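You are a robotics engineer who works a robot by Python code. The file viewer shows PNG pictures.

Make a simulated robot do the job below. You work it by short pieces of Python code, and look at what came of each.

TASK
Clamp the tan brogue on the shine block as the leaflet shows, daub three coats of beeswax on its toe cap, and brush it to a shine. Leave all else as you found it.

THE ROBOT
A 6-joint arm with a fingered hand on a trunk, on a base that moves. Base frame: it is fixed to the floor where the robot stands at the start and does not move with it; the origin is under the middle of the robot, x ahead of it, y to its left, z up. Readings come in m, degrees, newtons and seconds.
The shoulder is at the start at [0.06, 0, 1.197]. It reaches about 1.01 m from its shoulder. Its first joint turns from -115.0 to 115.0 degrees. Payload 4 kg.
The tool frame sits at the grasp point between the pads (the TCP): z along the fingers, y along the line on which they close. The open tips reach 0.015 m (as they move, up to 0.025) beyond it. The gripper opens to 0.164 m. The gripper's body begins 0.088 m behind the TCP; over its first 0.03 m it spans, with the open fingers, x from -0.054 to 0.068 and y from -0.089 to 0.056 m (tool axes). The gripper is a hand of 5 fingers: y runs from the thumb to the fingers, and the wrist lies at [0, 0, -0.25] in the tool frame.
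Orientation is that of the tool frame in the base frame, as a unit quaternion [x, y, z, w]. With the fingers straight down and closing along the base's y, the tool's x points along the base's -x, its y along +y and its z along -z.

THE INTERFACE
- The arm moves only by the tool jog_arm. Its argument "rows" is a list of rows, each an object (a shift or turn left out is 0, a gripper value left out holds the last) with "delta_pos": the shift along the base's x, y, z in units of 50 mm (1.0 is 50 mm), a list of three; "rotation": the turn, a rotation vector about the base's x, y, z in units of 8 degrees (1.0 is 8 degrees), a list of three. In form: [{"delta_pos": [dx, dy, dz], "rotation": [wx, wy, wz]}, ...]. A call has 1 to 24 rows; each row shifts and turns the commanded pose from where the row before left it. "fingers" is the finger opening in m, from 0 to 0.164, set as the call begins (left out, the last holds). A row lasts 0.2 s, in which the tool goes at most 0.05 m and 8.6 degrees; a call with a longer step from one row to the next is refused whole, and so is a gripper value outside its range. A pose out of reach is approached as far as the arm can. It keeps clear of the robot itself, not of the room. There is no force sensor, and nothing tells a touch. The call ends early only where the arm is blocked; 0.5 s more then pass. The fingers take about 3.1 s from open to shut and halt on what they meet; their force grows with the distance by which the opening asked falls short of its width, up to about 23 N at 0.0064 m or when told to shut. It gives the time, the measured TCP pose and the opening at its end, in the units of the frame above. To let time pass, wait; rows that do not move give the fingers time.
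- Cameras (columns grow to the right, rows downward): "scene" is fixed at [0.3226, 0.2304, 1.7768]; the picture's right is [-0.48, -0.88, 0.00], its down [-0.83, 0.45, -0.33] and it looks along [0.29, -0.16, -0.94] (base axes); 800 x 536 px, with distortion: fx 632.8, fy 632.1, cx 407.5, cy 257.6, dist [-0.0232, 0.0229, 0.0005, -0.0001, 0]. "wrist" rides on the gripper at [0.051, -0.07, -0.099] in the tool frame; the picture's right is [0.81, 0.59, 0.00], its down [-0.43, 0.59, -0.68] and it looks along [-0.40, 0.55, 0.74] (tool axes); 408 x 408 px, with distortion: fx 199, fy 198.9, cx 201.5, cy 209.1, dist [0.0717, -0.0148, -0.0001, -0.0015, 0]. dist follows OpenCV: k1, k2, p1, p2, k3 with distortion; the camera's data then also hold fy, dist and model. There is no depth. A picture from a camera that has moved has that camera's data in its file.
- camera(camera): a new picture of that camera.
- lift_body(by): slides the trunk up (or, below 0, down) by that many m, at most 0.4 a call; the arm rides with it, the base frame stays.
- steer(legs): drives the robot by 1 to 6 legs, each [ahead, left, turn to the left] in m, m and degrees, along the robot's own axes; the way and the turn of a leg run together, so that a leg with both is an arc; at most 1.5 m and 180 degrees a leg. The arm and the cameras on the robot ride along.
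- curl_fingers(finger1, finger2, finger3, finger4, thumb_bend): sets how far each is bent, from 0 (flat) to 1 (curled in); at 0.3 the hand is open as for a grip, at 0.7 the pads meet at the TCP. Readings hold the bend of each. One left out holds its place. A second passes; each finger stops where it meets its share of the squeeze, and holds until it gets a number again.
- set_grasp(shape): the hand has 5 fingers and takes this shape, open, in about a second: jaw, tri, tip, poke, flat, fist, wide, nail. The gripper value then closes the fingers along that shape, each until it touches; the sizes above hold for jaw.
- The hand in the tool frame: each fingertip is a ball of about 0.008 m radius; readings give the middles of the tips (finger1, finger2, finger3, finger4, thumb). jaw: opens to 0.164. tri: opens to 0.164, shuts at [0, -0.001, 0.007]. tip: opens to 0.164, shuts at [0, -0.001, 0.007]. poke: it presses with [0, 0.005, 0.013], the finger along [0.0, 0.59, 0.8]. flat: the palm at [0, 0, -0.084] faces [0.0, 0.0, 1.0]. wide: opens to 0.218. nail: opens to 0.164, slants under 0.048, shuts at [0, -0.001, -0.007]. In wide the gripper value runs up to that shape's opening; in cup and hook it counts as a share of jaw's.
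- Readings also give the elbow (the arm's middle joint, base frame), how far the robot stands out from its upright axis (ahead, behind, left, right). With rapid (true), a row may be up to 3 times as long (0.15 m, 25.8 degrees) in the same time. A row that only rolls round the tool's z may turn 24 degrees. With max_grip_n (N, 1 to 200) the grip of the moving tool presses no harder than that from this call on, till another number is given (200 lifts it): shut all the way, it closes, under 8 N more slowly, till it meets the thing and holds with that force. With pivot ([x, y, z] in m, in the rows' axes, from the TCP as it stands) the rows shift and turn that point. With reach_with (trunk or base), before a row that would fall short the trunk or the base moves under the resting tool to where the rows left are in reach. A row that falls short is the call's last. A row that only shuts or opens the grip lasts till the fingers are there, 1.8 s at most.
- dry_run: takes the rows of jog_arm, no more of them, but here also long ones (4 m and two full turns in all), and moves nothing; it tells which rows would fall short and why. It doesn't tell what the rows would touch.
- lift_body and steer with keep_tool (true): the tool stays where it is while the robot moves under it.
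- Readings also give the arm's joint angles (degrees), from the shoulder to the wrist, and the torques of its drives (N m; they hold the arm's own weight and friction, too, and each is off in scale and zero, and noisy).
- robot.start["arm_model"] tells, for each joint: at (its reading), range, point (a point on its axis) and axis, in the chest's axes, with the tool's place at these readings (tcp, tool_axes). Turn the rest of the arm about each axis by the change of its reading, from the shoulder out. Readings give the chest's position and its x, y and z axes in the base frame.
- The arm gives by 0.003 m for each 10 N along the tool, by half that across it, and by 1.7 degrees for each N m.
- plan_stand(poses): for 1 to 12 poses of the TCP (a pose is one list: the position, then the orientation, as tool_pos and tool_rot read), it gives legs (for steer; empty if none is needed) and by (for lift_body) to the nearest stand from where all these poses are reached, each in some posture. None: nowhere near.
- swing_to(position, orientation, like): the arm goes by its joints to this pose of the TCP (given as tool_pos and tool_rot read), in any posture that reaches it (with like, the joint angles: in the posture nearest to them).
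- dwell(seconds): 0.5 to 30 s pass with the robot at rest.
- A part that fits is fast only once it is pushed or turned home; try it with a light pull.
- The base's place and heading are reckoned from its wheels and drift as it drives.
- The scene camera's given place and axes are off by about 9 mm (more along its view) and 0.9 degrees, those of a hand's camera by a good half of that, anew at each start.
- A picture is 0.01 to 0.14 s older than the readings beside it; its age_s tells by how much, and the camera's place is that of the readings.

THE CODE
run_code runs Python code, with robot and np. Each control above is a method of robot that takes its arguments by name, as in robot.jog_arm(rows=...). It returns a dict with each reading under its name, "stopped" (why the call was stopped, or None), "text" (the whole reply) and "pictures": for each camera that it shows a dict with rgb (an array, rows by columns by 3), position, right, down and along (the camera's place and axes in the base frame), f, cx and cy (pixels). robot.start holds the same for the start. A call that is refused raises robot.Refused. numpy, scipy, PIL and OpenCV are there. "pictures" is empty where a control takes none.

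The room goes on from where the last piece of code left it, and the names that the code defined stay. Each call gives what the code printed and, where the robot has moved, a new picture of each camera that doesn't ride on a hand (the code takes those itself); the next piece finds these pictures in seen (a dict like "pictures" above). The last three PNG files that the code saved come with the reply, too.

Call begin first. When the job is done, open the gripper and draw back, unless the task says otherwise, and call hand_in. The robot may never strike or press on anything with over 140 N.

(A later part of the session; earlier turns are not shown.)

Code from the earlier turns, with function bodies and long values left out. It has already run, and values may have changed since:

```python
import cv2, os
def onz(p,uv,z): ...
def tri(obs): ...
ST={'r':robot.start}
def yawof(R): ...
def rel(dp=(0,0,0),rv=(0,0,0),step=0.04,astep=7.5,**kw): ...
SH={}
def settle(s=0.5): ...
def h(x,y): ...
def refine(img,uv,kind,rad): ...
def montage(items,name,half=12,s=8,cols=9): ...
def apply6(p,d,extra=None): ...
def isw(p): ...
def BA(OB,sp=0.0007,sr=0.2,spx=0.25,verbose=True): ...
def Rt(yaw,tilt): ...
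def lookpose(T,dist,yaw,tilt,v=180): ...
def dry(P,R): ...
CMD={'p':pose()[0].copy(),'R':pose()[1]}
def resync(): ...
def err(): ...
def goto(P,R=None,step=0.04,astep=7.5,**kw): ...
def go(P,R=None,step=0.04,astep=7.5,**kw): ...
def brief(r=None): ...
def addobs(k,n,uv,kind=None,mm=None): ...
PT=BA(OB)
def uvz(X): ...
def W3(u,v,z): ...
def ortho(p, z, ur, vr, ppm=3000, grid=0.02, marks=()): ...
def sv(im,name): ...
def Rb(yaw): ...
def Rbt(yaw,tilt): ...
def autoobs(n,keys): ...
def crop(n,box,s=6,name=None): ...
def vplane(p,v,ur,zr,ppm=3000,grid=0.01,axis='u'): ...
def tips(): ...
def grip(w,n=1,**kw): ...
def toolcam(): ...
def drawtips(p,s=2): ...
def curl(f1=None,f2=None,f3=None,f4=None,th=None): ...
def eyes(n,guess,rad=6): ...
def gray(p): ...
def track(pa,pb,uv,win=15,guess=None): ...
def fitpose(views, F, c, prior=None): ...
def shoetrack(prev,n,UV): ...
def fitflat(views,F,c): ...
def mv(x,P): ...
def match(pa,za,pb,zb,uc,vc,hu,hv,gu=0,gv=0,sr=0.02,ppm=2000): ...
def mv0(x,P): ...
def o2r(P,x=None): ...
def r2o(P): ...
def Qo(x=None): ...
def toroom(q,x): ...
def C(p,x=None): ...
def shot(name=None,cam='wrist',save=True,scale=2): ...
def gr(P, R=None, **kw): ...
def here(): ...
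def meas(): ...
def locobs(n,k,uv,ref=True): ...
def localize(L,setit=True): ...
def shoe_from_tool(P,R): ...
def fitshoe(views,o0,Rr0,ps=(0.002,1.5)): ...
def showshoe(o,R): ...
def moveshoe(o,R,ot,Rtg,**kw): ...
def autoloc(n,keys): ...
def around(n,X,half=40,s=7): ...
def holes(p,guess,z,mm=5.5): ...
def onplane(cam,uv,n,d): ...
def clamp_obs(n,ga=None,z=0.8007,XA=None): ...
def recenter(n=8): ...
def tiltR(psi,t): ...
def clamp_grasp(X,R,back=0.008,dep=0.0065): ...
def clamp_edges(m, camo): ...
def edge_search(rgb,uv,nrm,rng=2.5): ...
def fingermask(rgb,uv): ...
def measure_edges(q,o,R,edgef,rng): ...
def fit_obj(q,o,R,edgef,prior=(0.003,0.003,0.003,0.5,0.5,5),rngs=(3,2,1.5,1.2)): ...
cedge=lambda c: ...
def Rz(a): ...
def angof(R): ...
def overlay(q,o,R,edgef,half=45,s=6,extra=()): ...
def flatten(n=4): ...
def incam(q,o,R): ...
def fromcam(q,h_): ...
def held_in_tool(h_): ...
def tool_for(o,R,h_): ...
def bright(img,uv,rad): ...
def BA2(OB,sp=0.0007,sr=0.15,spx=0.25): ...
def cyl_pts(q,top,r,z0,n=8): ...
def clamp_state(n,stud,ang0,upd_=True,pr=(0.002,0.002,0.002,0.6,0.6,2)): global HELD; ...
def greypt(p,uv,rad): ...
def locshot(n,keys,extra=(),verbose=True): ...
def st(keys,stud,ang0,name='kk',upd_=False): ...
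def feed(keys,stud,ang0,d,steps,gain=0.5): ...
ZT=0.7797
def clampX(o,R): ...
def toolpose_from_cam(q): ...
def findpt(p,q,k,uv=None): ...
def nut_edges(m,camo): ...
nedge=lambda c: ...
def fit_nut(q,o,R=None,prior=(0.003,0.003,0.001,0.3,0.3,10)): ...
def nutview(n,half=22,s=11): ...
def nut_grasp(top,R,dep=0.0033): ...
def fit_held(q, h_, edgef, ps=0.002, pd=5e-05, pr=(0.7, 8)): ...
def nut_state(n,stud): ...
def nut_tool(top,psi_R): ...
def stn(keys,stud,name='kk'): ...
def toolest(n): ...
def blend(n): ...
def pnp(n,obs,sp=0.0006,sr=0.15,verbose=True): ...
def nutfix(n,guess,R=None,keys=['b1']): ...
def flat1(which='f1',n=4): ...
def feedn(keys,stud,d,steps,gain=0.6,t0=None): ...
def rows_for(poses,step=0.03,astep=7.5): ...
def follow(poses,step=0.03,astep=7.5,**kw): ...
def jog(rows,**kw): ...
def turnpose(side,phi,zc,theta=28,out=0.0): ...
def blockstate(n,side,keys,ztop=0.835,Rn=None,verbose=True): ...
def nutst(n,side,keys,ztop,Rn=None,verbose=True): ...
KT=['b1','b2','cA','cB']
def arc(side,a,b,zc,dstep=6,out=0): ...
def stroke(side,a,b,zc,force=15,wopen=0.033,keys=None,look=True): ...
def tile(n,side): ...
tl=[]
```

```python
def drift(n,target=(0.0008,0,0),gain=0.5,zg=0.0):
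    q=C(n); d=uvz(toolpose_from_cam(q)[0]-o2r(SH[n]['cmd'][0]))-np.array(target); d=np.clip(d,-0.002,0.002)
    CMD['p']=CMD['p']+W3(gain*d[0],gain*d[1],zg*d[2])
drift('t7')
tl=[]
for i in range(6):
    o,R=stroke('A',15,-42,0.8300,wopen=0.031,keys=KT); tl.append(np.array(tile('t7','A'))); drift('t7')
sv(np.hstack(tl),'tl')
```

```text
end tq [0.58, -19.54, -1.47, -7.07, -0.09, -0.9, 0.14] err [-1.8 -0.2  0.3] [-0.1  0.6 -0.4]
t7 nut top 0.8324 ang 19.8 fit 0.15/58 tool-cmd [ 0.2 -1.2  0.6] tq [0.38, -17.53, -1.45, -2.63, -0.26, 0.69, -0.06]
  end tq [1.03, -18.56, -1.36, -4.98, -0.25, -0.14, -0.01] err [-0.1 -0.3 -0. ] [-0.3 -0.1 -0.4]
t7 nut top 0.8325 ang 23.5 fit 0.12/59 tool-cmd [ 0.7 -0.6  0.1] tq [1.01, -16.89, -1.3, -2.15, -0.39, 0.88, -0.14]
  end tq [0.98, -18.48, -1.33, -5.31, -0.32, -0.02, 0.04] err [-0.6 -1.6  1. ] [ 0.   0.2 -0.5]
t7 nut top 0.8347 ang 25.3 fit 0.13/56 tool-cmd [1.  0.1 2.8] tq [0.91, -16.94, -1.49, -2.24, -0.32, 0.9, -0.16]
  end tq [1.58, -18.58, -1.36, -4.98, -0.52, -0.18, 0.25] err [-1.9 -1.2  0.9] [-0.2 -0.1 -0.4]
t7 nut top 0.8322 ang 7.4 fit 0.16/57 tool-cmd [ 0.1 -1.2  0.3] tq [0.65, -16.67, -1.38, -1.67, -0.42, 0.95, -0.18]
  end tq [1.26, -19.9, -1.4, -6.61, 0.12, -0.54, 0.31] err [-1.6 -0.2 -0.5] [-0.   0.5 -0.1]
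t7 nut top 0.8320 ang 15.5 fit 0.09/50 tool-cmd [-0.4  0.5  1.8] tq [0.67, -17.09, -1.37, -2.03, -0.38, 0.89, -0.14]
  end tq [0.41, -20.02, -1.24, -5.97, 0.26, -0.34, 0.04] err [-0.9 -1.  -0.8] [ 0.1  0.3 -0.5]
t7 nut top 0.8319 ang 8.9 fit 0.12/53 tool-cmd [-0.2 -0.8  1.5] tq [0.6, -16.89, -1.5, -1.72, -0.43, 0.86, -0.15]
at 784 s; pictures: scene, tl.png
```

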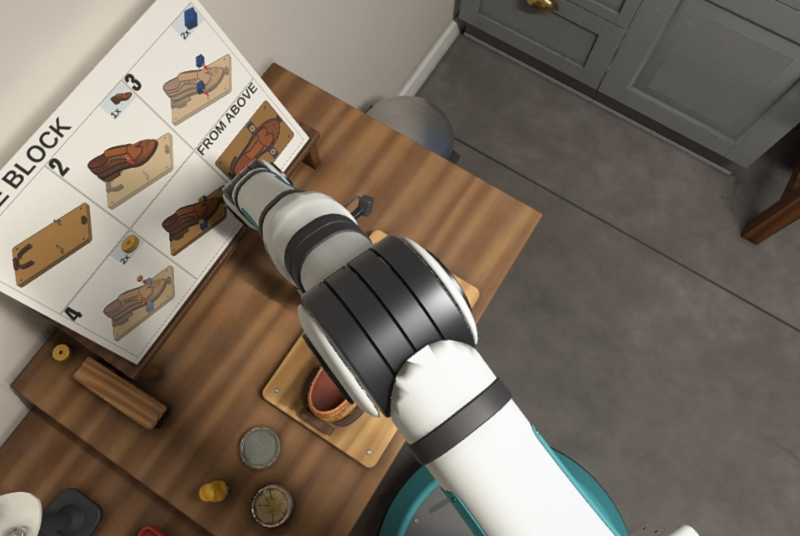

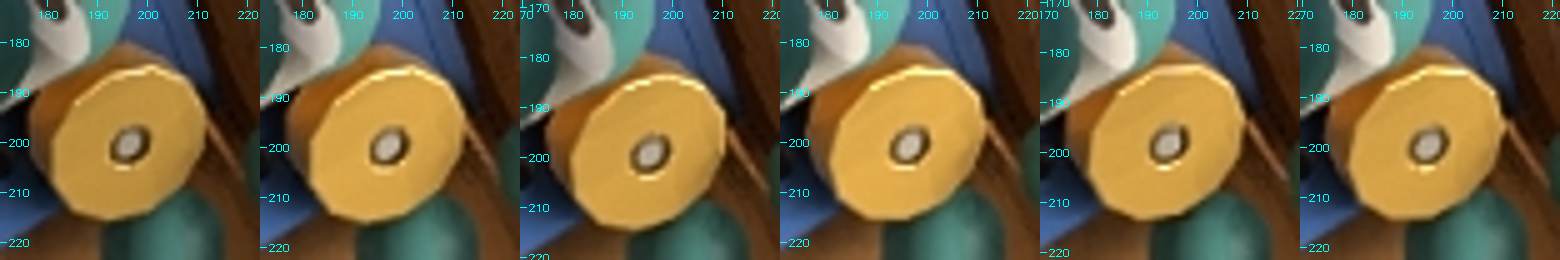

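```python
tl=[]
for i in range(3):
    o,R=stroke('A',15,-42,0.8300,wopen=0.031,keys=KT); tl.append(np.array(tile('t7','A'))); drift('t7'); print(ST['r']['bend'])
sv(np.hstack(tl),'tl')
```

```text
end tq [-0.42, -19.74, -1.41, -6.67, 0.6, -0.3, 0.28] err [-1.9 -1.2  0.3] [-0.2  0.1  0.1]
t7 nut top 0.8339 ang 0.7 fit 0.13/55 tool-cmd [ 1.2 -0.6  2.5] tq [0.52, -17.9, -1.25, -3.11, -0.24, 0.72, -0.06]
[0.1, 0.64, 0.62, 0.0, 0.63]
  end tq [0.64, -22.38, -1.37, -11.52, 0.58, -1.73, 0.38] err [-7.1 -1.9 -0.7] [-0.3  0.2  0.3]
t7 nut top 0.8318 ang 28.2 fit 0.15/56 tool-cmd [ 0.3 -0.7  0.7] tq [0.3, -17.62, -1.4, -2.57, -0.26, 0.74, -0.1]
[0.0, 0.64, 0.62, 0.0, 0.62]
  end tq [-0.15, -22.58, -1.63, -12.02, 0.95, -2.01, 0.32] err [-7.  -2.2 -0.8] [0.2 0.6 0.3]
t7 nut top 0.8318 ang 27.0 fit 0.15/57 tool-cmd [-0.2 -0.5  1.2] tq [0.39, -17.77, -1.28, -2.16, -0.33, 0.75, -0.08]
[0.0, 0.64, 0.62, 0.0, 0.62]
at 809 s; pictures: scene, tl.png
```

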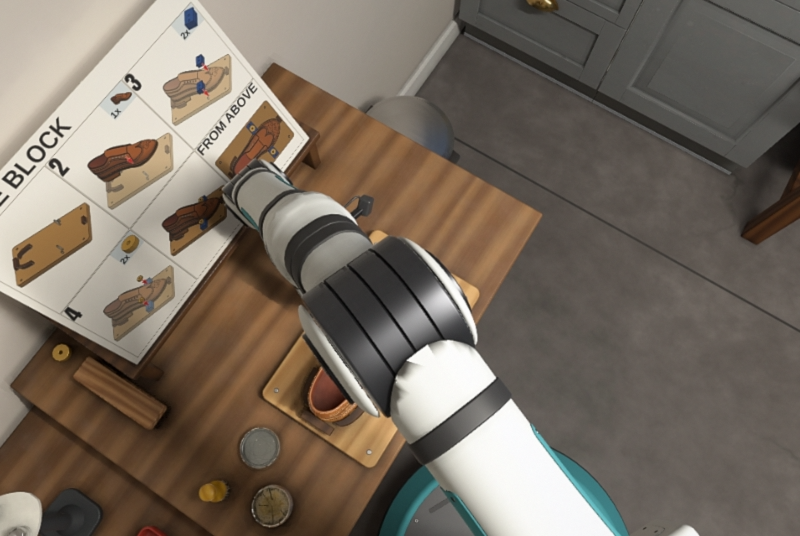

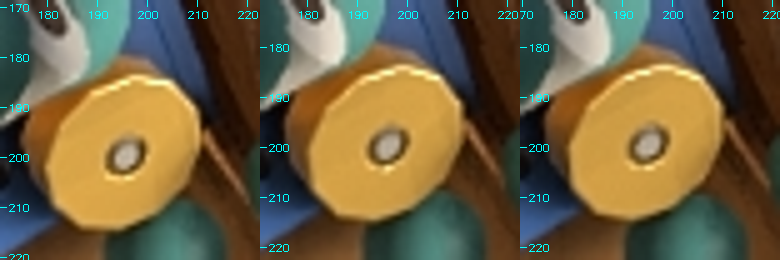

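```python
tl=[]
for i in range(2):
    o,R=stroke('A',15,-20,0.8300,force=200,wopen=0.031,keys=KT); tl.append(np.array(tile('t7','A'))); drift('t7'); print(ST['r']['bend'])
sv(np.hstack(tl),'tl')
```

```text
end tq [-3.49, -22.2, -1.39, -10.42, 1.57, -1.31, 0.12] err [-5.6 -3.4 -0.6] [-0.3  0.3 -0.3]
t7 nut top 0.8320 ang 15.7 fit 0.20/43 tool-cmd [-1.8 -0.7 -0.7] tq [-1.48, -19.3, -1.6, -4.92, 0.47, 0.25, 0.02]
[0.19, 0.71, 0.63, 0.26, 0.63]
  end tq [-1.35, -22.28, -1.57, -9.84, 0.79, -0.94, 0.06] err [-3.6 -1.8 -1.2] [-0.2  0.2 -0.3]
t7 nut top 0.8316 ang 27.6 fit 0.16/40 tool-cmd [-0.9 -0.9  0.2] tq [-0.71, -18.96, -1.49, -4.46, 0.24, 0.32, 0.05]
[0.26, 0.71, 0.64, 0.26, 0.63]
at 823 s; pictures: scene, tl.png
```

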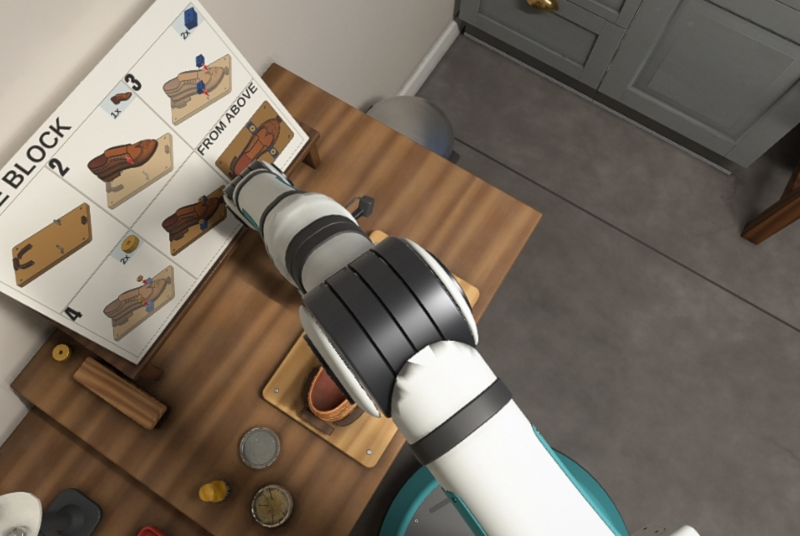

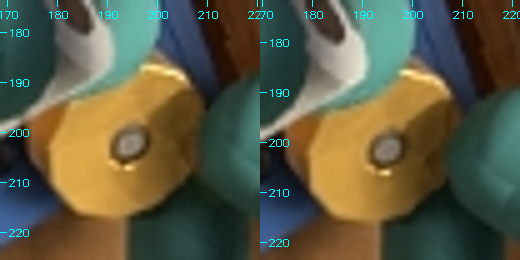

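```python
brief(); print(tips())
im0=cv2.resize(SH['t7']['rgb'],None,fx=2,fy=2,interpolation=cv2.INTER_CUBIC)
grip(0.036,max_grip_n=15); settle(); shot('t8',save=False); nutst('t8','A',KT,0.832); brief(); print(ST['r']['bend'])
sv(np.hstack([im0,cv2.resize(SH['t8']['rgb'],None,fx=2,fy=2,interpolation=cv2.INTER_CUBIC)]),'w')
```

```text
t 823.3 pos [0.5876 0.1842 0.8383] yaw 44.1 err [0.7 0.6 0.2] [-0.1  0.1 -0.4] w 0.0302 j [-7.4, 77.4, 0.0, 64.1, -10.6, 65.3, -121.7] 
[[ 0.0914 -0.0293  0.0041]
 [ 0.0068  0.0082  0.0011]
 [-0.0101  0.0188  0.0066]
 [-0.0898 -0.0296  0.0037]
 [ 0.0007 -0.0185  0.0041]]
t8 nut top 0.8313 ang 26.4 fit 0.16/59 tool-cmd [ 1.6 -1.4  0.7] tq [-0.29, -17.71, -1.53, -1.47, 0.15, 0.93, 0.0]
t 824.7 pos [0.5891 0.1827 0.8395] yaw 44.0 err [ 2.2 -0.9  1.4] [-0.2  0.2 -0.5] w 0.0348 j [-7.3, 77.4, 0.0, 63.8, -10.5, 65.6, -121.8] 
[0.0, 0.63, 0.61, 0.0, 0.61]
at 825 s; pictures: scene, w.png
```

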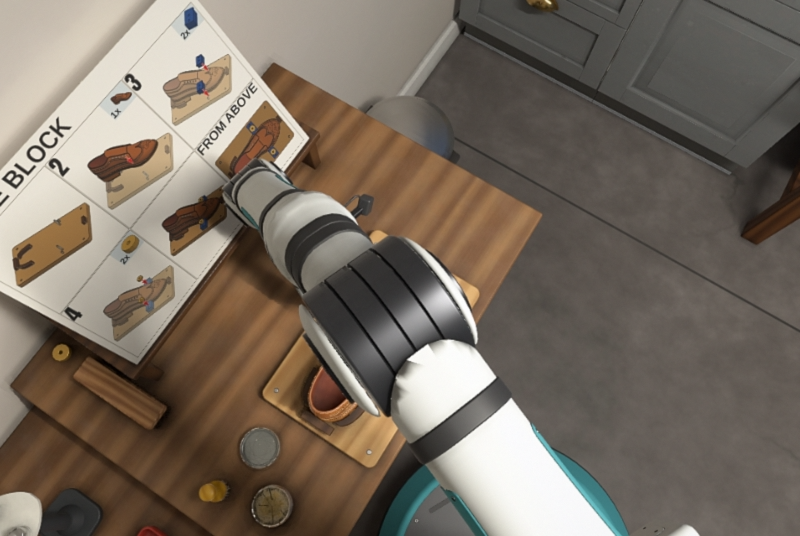

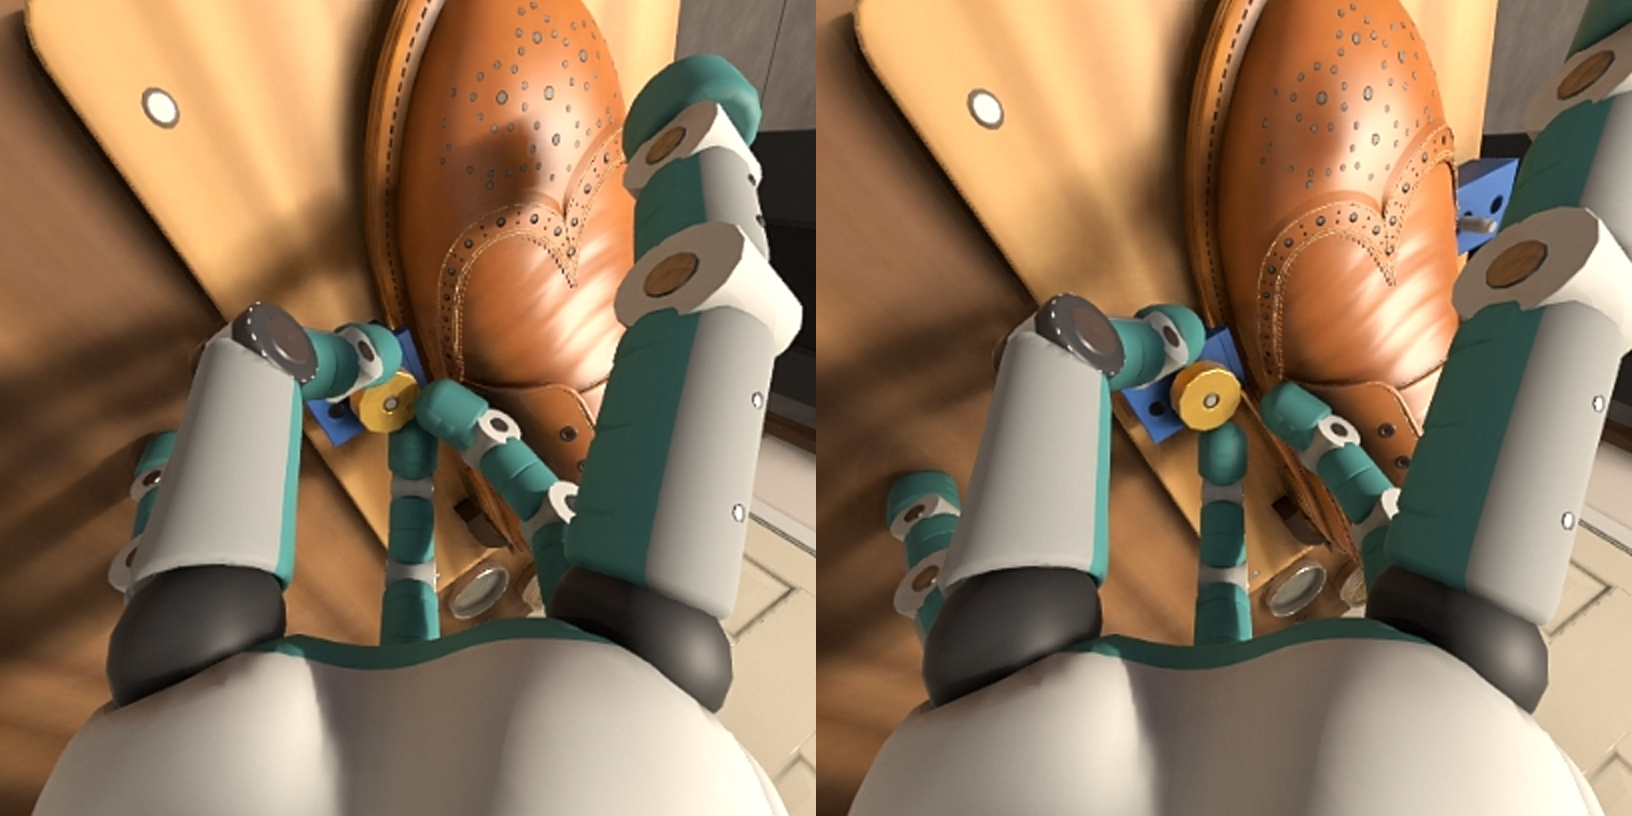

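```python
tl=[]
for f in (15,19,19):
    o,R=stroke('A',15,-25,0.8297,force=f,wopen=0.036,keys=KT); tl.append(np.array(tile('t7','A'))); drift('t7',target=(0.0015,0,0)); print(ST['r']['bend'])
sv(np.hstack(tl),'tl')
```

```text
end tq [-2.54, -19.79, -1.75, -8.1, 1.15, -1.4, 0.03] err [-2.9 -1.1 -0.5] [-0.1  0.2 -0.1]
t7 nut top 0.8350 ang 19.0 fit 0.14/63 tool-cmd [ 2.6 -0.2  3.4] tq [0.73, -17.31, -1.48, -2.18, -0.43, 0.89, -0.21]
[0.09, 0.62, 0.61, 0.0, 0.6]
  end tq [-2.05, -21.11, -1.37, -8.99, 1.18, -1.44, 0.09] err [-3.3 -3.8 -1.4] [ 0.1  0.2 -0.2]
t7 nut top 0.8318 ang 17.7 fit 0.16/62 tool-cmd [1.7 0.3 0.4] tq [1.21, -16.9, -1.33, -1.19, -0.54, 1.06, -0.27]
[0.0, 0.63, 0.61, 0.0, 0.61]
  end tq [-2.93, -22.19, -1.32, -11.34, 1.19, -1.84, 0.09] err [-5.3 -3.2  0.1] [-0.2  0.2 -0.2]
t7 nut top 0.8336 ang 17.1 fit 0.11/62 tool-cmd [ 2.9 -0.4  2.2] tq [0.91, -16.92, -1.44, -1.18, -0.55, 0.93, -0.13]
[0.1, 0.63, 0.61, 0.0, 0.61]
at 848 s; pictures: scene, tl.png
```

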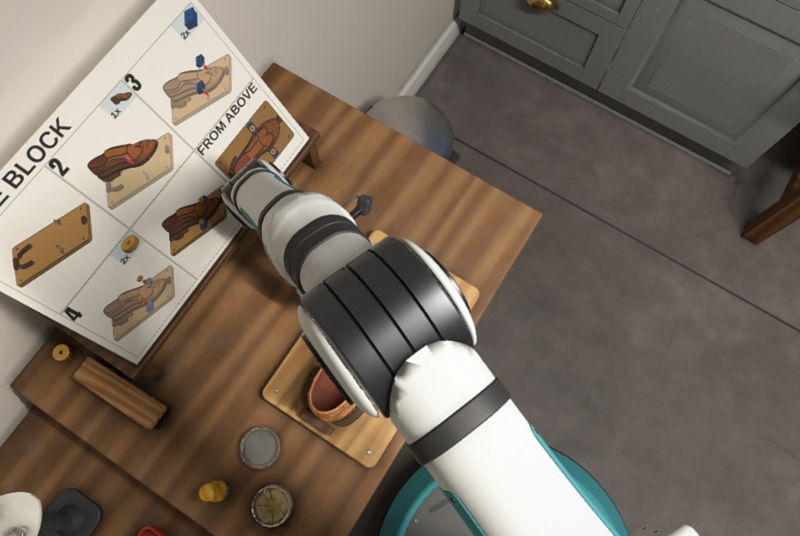

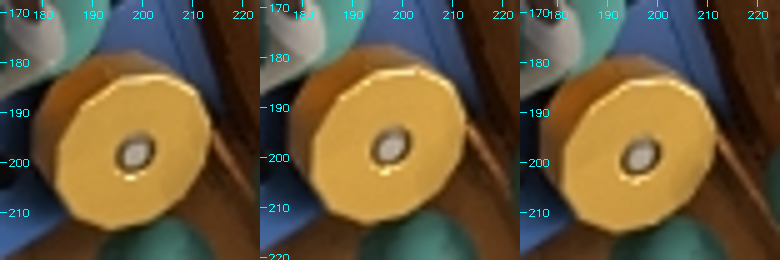

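```python
o,R=stroke('A',15,-25,0.8297,force=21,wopen=0.036,keys=KT); print(ST['r']['bend'])
gr(*turnpose('A',0,0.8305,out=0.03),step=0.015); shot('t8',save=False); o,R=nutst('t8','A',KT,0.8315)
drift('t8',target=(0,0,0),gain=1,zg=0.5)
P,R=here(); gr(P+np.array([0,0,0.08]),R); brief(); print(uvz(meas()[0]))
shot('t9',save=False); sv(cv2.resize(SH['t9']['rgb'],None,fx=2.5,fy=2.5,interpolation=cv2.INTER_CUBIC),'w')
```

```text
end tq [-2.43, -21.61, -1.4, -11.41, 1.32, -2.03, 0.25] err [-6.7 -2.8  0.5] [0.  0.4 0.2]
t7 nut top 0.8321 ang 24.8 fit 0.15/60 tool-cmd [ 1.  -0.6  1. ] tq [0.97, -16.11, -1.22, -0.58, -0.53, 1.12, -0.23]
[0.0, 0.63, 0.61, 0.0, 0.62]
t8 nut top 0.8317 ang 17.5 fit 0.09/34 tool-cmd [-1.8 -2.1  0.5] tq [-0.39, -19.02, -1.44, -5.14, -0.01, 0.29, 0.0]
t 858.7 pos [0.5979 0.1862 0.9458] yaw 44.4 err [-1.3 -2.3  0.4] [-0.1 -0.1 -0.1] w 0.0349 j [-7.5, 64.4, 0.0, 71.5, -10.0, 70.7, -123.0] 
[ 0.614  -0.1219  0.9458]
at 859 s; pictures: scene, w.png
```

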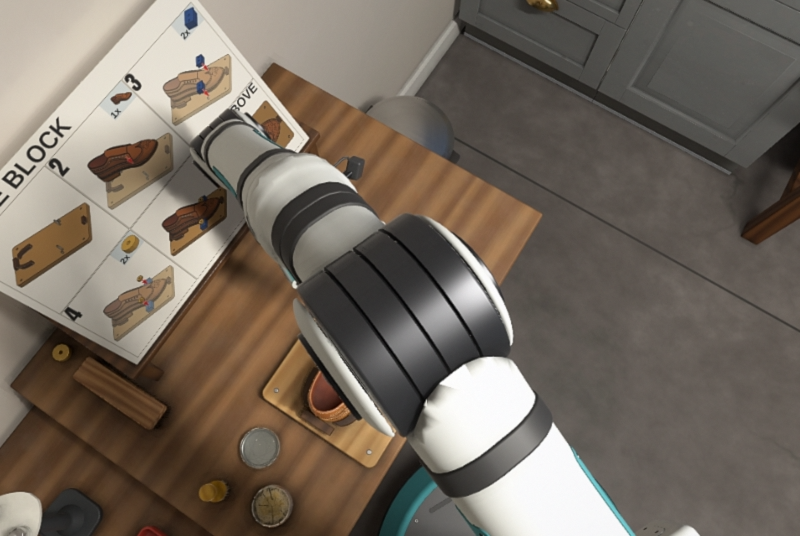

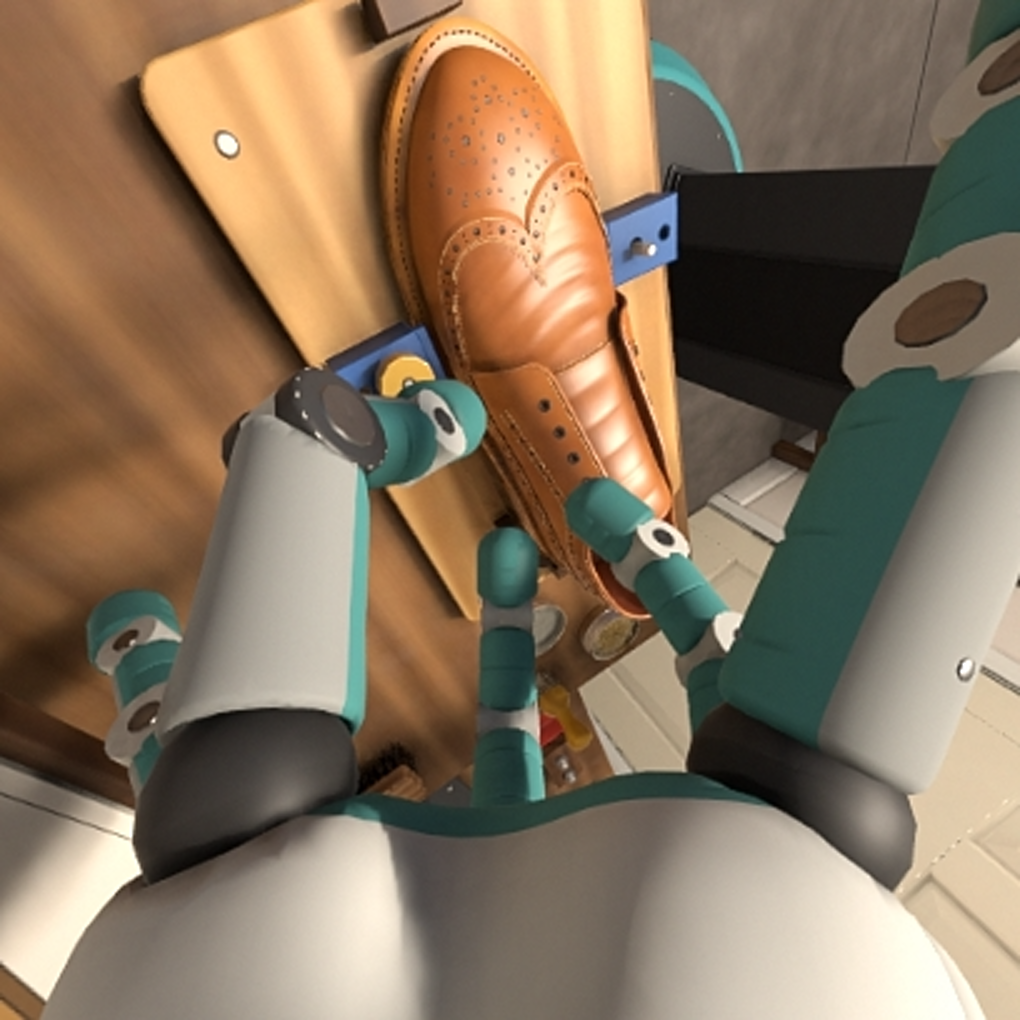

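```python
ims=[]
for n in ('t7','t8'):
    q=C(n); s=uvz(PT['studA'])
    im=ortho(q,0.8316,(s[0]-0.02,s[0]+0.02),(s[1]-0.02,s[1]+0.02),12000,None)
    ims.append(np.array(im))
    for a in range(0,30,5):
        o,R,e,m=fit_obj(q,np.r_[PT['studA'][:2],0.8316],Rz(a),nedge,prior=(0.0002,0.0002,0.002,0.3,0.3,10)); print(n,a,round(angof(R)%30,1),round(e,3),m,round(o[2],4))
sv(np.hstack(ims),'o')
```

```text
t7 0 24.2 0.146 60 0.832
t7 5 15.3 0.161 61 0.832
t7 10 17.6 0.153 61 0.8318
t7 15 18.0 0.163 61 0.8317
t7 20 18.4 0.178 61 0.8317
t7 25 18.8 0.158 61 0.8318
t8 0 19.1 0.108 36 0.8319
t8 5 15.8 0.106 33 0.8317
t8 10 16.3 0.097 33 0.8317
t8 15 16.9 0.103 33 0.8317
t8 20 17.5 0.085 34 0.8317
t8 25 17.8 0.084 34 0.8316
at 859 s; pictures: o.png
```

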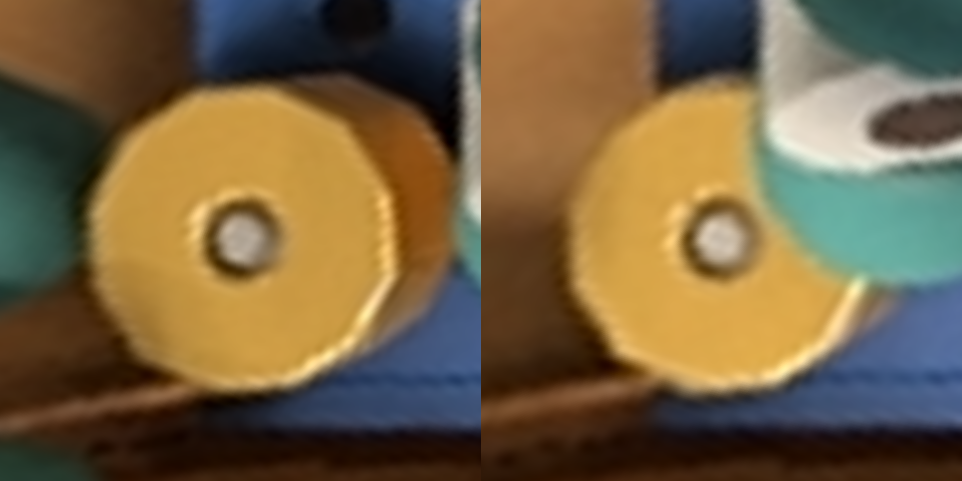

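```python
resync()
gr(W3(0.58,-0.10,1.0),Rb(10)); brief()
print(dry(r2o(W3(0.70,0.22,0.98)),Qo().inv()*Rb(-54)))
print(robot.start['arm_model'])
```

```text
t 860.4 pos [0.5571 0.1916 0.9982] yaw 38.5 err [-0.5  2.4 -1.8] [ 0.1  0.  -0. ] w 0.0349 j [-4.0, 37.8, 0.0, 109.6, 0.3, 32.5, -124.5] 
every row is in reach
fingertips at the last pose, as now bent (base frame): [[0.394, 0.543, 0.992], [0.506, 0.554, 0.974], [0.534, 0.541, 0.974], [0.598, 0.447, 0.992], [0.5, 0.505, 0.974]]
{'at': [41.19, 23.81, 0.0, 115.42, -0.01, 40.76, -131.18], 'range': [[-112.0, 112.0], [-18.0, 155.0], [0.0, 0.0], [2.0, 147.0], [-164.0, 164.0], [-81.0, 81.0], [-172.0, 172.0]], 'point': [[0.0589, 0.0003, -0.0996], [0.0588, 0.0004, 0.0004], [0.0909, -0.0277, 0.0972], [0.1926, -0.1168, 0.3076], [0.2784, -0.1919, 0.2351], [0.4137, -0.3101, 0.0271], [0.4138, -0.3102, -0.0429]], 'axis': [[0.001, -0.0003, -1.0], [0.6585, 0.7526, 0.0004], [0.0, 0.0, 0.0], [0.6585, 0.7526, 0.0004], [0.4921, -0.4302, -0.7568], [0.6585, 0.7526, 0.0003], [0.0009, -0.0004, -1.0]], 'slides': [False, False, False, False, False, False, False], 'tcp': [0.4139, -0.3102, -0.2229], 'tool_axes': [[-1.0, 0.0001, -0.0009], [0.0001, 1.0, -0.0004], [0.0009, -0.0004, -1.0]]}
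at 860 s; pictures: scene
```

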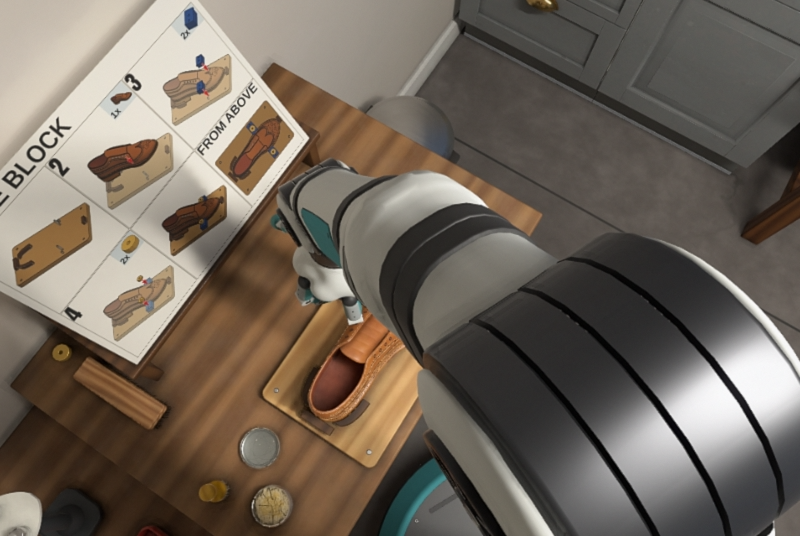

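```python
grip(0.10)
gr(W3(0.70,0.20,0.99),Rb(-54)); brief(); shot('c1',save=False)
gr(W3(0.76,0.23,0.95),Rbt(-54,0)); brief(); shot('c2',save=False)
sv(np.hstack([cv2.resize(SH[n]['rgb'],None,fx=2.4,fy=2.4,interpolation=cv2.INTER_CUBIC) for n in ('c1','c2')]),'w')
```

```text
t 864.8 pos [0.5204 0.5168 0.9869] yaw -25.5 err [ 0.8  6.7 -3.1] [ 0.3 -0.2 -0.1] w 0.0995 j [-37.9, 48.2, 0.0, 91.1, 0.2, 40.3, -26.5] 
t 866.2 pos [0.557  0.5702 0.9489] yaw -25.5 err [-1.   5.1 -1.1] [ 0.3 -0.2 -0.1] w 0.0995 j [-39.5, 60.4, 0.0, 73.6, 0.1, 45.6, -24.8]
at 866 s; pictures: scene, w.png
```

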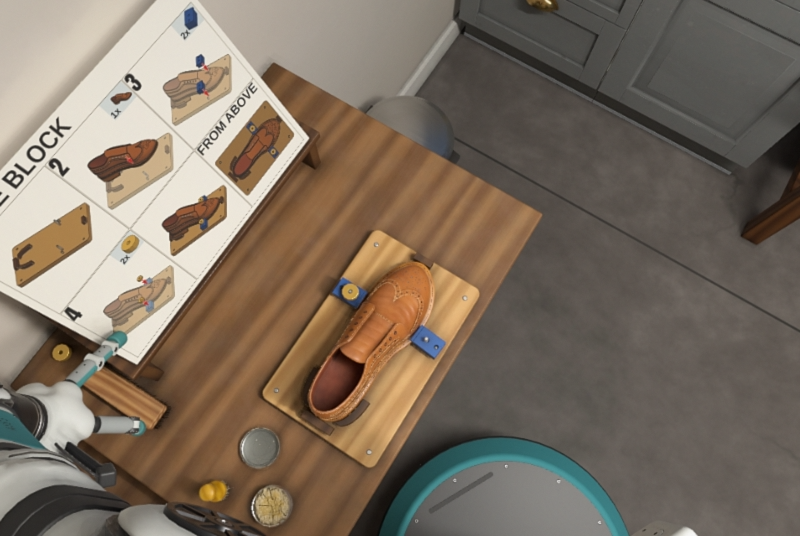

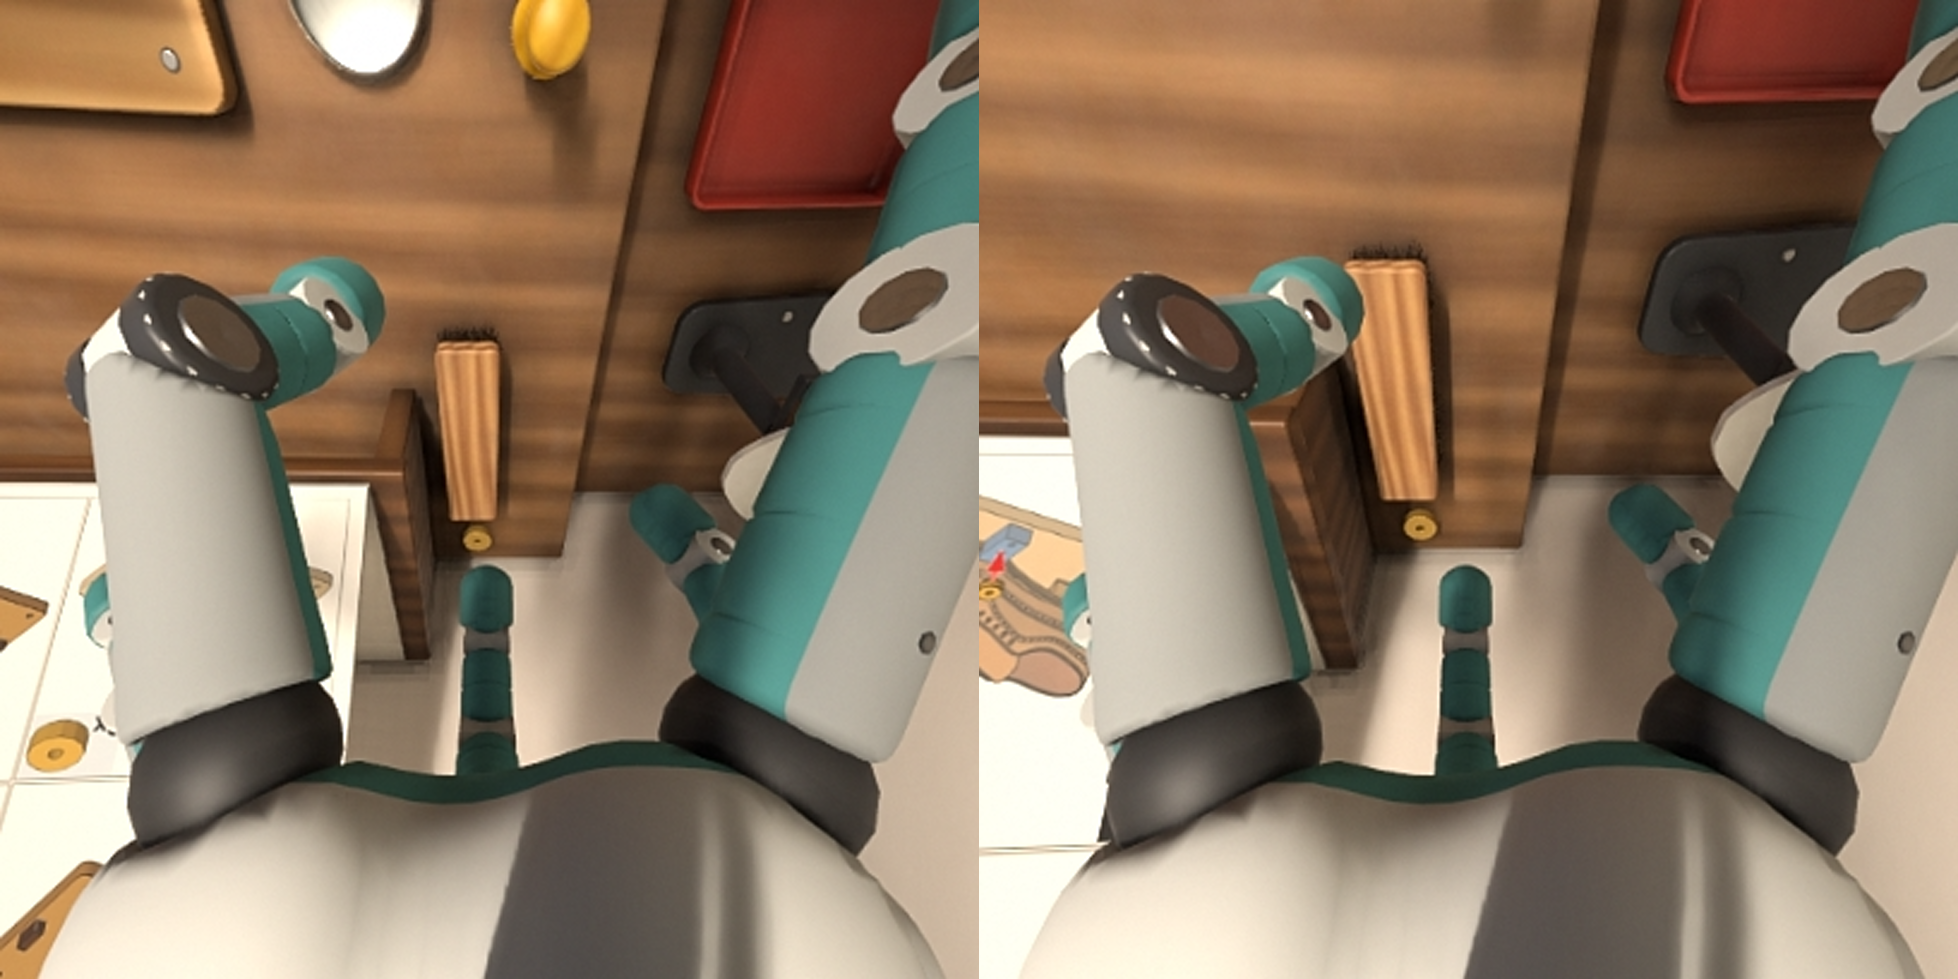

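```python
a=np.array(crop('c1',(140,110,340,300),5)); b=np.array(crop('c2',(110,80,350,300),4))
sv(a,'a'); sv(b,'b')
```

```text
at 866 s; pictures: a.png, b.png
```

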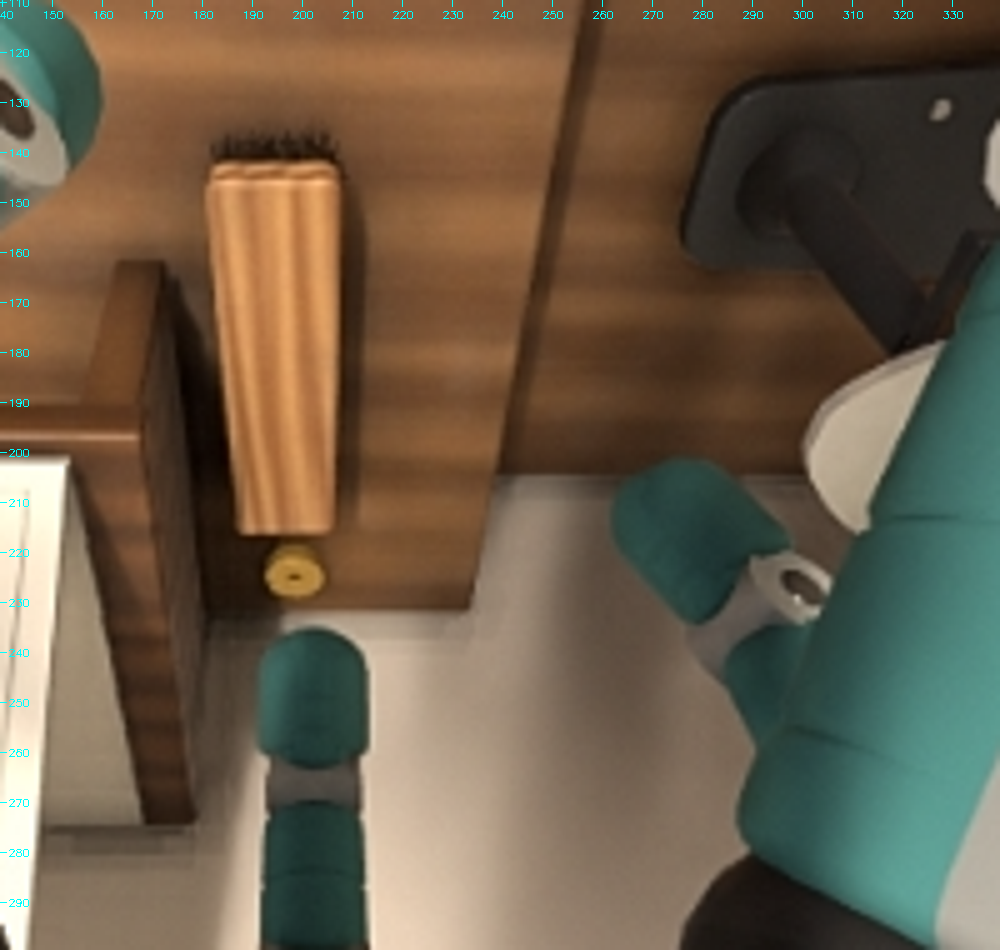

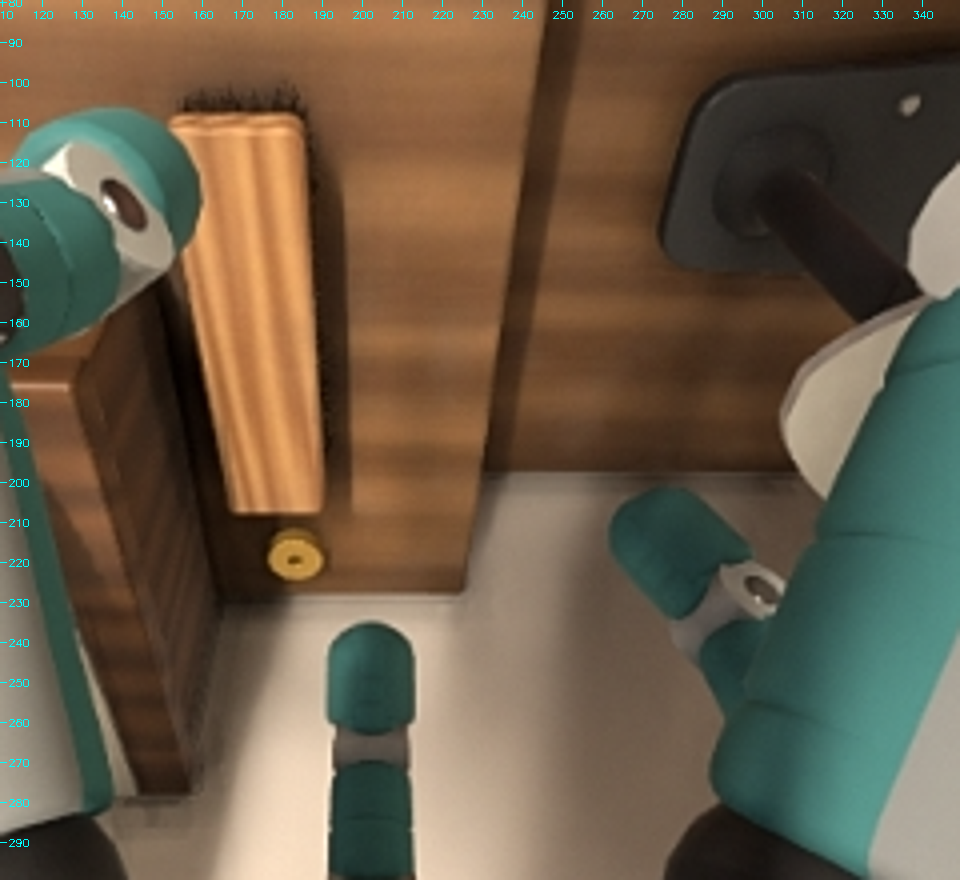

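```python
q1,q2=C('c1'),C('c2')
def px1(x,y): return (140+x/5-.5,110+y/5-.5)
def px2(x,y): return (110+x/4-.5,80+y/4-.5)
pts={'nut':((294,577),(295,560),0.7922),'corner':((470,608),(464,592),ZT),'easelbase':((207,608),(221,592),ZT),'brushBL':((238,535),(231,515),0.82),'brushBR':((334,535),(323,515),0.82),'brushFR':((338,180),(303,127),0.82),'easeltop':((195,824),(191,795),0.90),'lampdot':((940,110),(909,104),0.7),'t2back':((499,474),(484,472),0.7),'shade':((803,455),(780,420),0.9)}
for k,(a,b,z) in pts.items():
    X,res=tri([(q1,px1(*a)),(q2,px2(*b))]); print(k,'tri',uvz(X).round(4),np.round(res,1).tolist(),'onz',uvz(onz(q1,px1(*a),z)[0]).round(4),uvz(onz(q2,px2(*b),z)[0]).round(4))
shot('s5','scene',save=False); sv(crop('S0',(0,290,240,536),4),'a')
print([k for k in SH.keys()])
```

```text
nut tri [0.9361 0.1998 0.7979] [[0.2, -0.5], [-0.2, 0.6]] onz [0.944  0.1993 0.7922] [0.9406 0.1997 0.7922]
corner tri [0.9719 0.2833 0.7852] [[0.2, -0.3], [-0.2, 0.4]] onz [0.9795 0.2844 0.7797] [0.9769 0.2847 0.7797]
easelbase tri [0.9869 0.1564 0.7727] [[0.1, -0.4], [-0.2, 0.5]] onz [0.9803 0.157  0.7797] [0.9775 0.1588 0.7797]
brushBL tri [0.8853 0.1785 0.8222] [[0.3, -0.5], [-0.3, 0.7]] onz [0.889  0.1777 0.82  ] [0.8858 0.1786 0.82  ]
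brushBR tri [0.8803 0.2155 0.8271] [[0.3, -0.5], [-0.3, 0.6]] onz [0.8888 0.2154 0.82  ] [0.8856 0.2156 0.82  ]
brushFR tri [0.7404 0.2137 0.8221] [[0.7, -0.5], [-1.0, 0.7]] onz [0.7421 0.2128 0.82  ] [0.7403 0.2147 0.82  ]
easeltop tri [0.9864 0.1599 0.8875] [[-0.0, -0.6], [0.0, 0.7]] onz [0.9657 0.1624 0.9   ] [0.9606 0.1654 0.9   ]
lampdot tri [0.765  0.44   0.7176] [[-0.0, -0.0], [0.0, 0.0]] onz [0.7722 0.4512 0.7   ] [0.77   0.4509 0.7   ]
t2back tri [0.9117 0.2911 0.7593] [[-0.4, 0.4], [0.4, -0.5]] onz [0.9636 0.3075 0.7   ] [0.962  0.3022 0.7   ]
shade tri [0.7945 0.3432 0.8803] [[-0.1, -0.0], [0.2, 0.0]] onz [0.7776 0.3305 0.9   ] [0.7802 0.3305 0.9   ]
['a1', 'a2', 'a3', 'a4', 'a5', 'S0', 'b1', 'b2', 'b3', 'b4', 'b5', 'b6', 'c1', 'c2', 'c3', 'd1', 'd2', 'd3', 'd4', 'd5', 'e1', 'e2', 's1', 'e2b', 'e3', 'e4', 'e5', 'e6', 'e7', 'e8', 'e9', 'e10', 'e11', 'e12', 'e13', 'e14', 'f0', 'f1', 'f2', 'f3', 'f4', 'f5', 'f6', 'f7', 's2', 'g0', 'g1', 'g2', 'g3', 'g4', 's3', 'g5', 's4', 'g6_0', 'g6_1', 'g6_2', 'g6_3', 'g6_4', 'g6_5', 'g6', 'g7', 'h1', 'h2', 'h3', 'l1', 'l2', 'i1', 'i2', 'i3', 'j1', 'j2', 'j3', 'j4', 'j5', 'j6', 'j7', 'j8', 'j9', 'k0', 'k1', 'k2', 'k3', 'k4', 'k5', 'kk', 'k6', 'k7', 'k8', 'k9', 'k10', 'm1', 'm2', 'm3', 'm4', 'm5', 'n1', 'n2', 'n3', 'n4', 'n5', 'n6', 'p1', 'p2', 'p3', 'p4', 'p5', 'p6', 'q1', 'q2', 'q3', 'r1', 'r2', 'r3', 'r4', 'r5', 'r6', 'r7', 'r8', 'r9', 'r10', 't1', 't2', 't3', 't4', 't5', 't6', 't7', 't8', 't9', 't10', 's5']
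at 866 s; pictures: a.png
```

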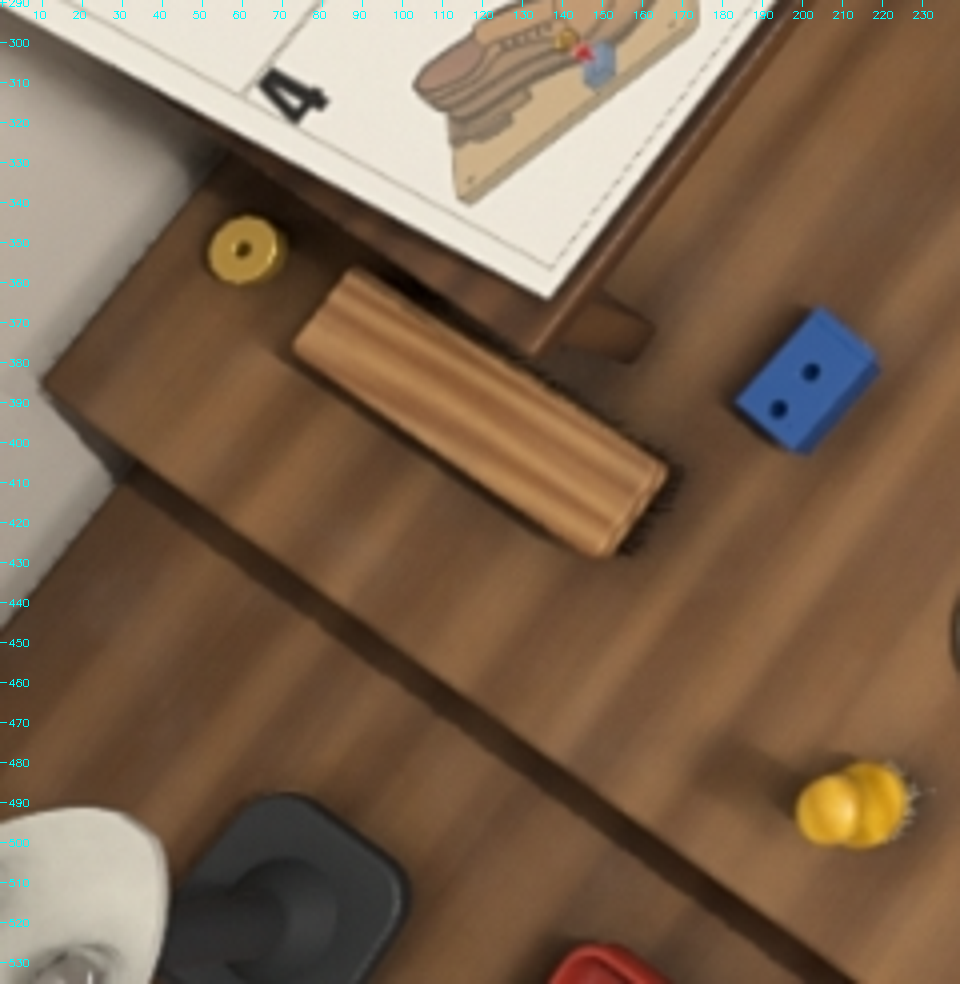

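```python
resync()
gr(W3(0.66,0.16,1.02),Rb(-54)); 
gr(W3(0.62,0.16,1.04),Rbt(0,0)); brief(); shot('L1',save=False)
gr(W3(0.72,0.10,1.04),Rbt(15,0)); brief(); shot('L2',save=False)
sv(np.hstack([cv2.resize(SH[n]['rgb'],None,fx=2.4,fy=2.4,interpolation=cv2.INTER_CUBIC) for n in ('L1','L2')]),'w')
```

```text
t 870.4 pos [0.4716 0.436  1.0404] yaw 28.6 err [ 3.1 -0.7  0.4] [-0.4  0.   0.1] w 0.0995 j [-34.2, 32.4, 0.0, 110.7, -0.4, 37.0, -83.8] 
t 871.9 pos [0.5868 0.4281 1.0401] yaw 43.5 err [ 1.8 -3.7  0.1] [-0.4 -0.3 -0. ] w 0.0996 j [-27.3, 43.6, 0.0, 89.9, -0.4, 46.3, -105.8]
at 872 s; pictures: scene, w.png
```

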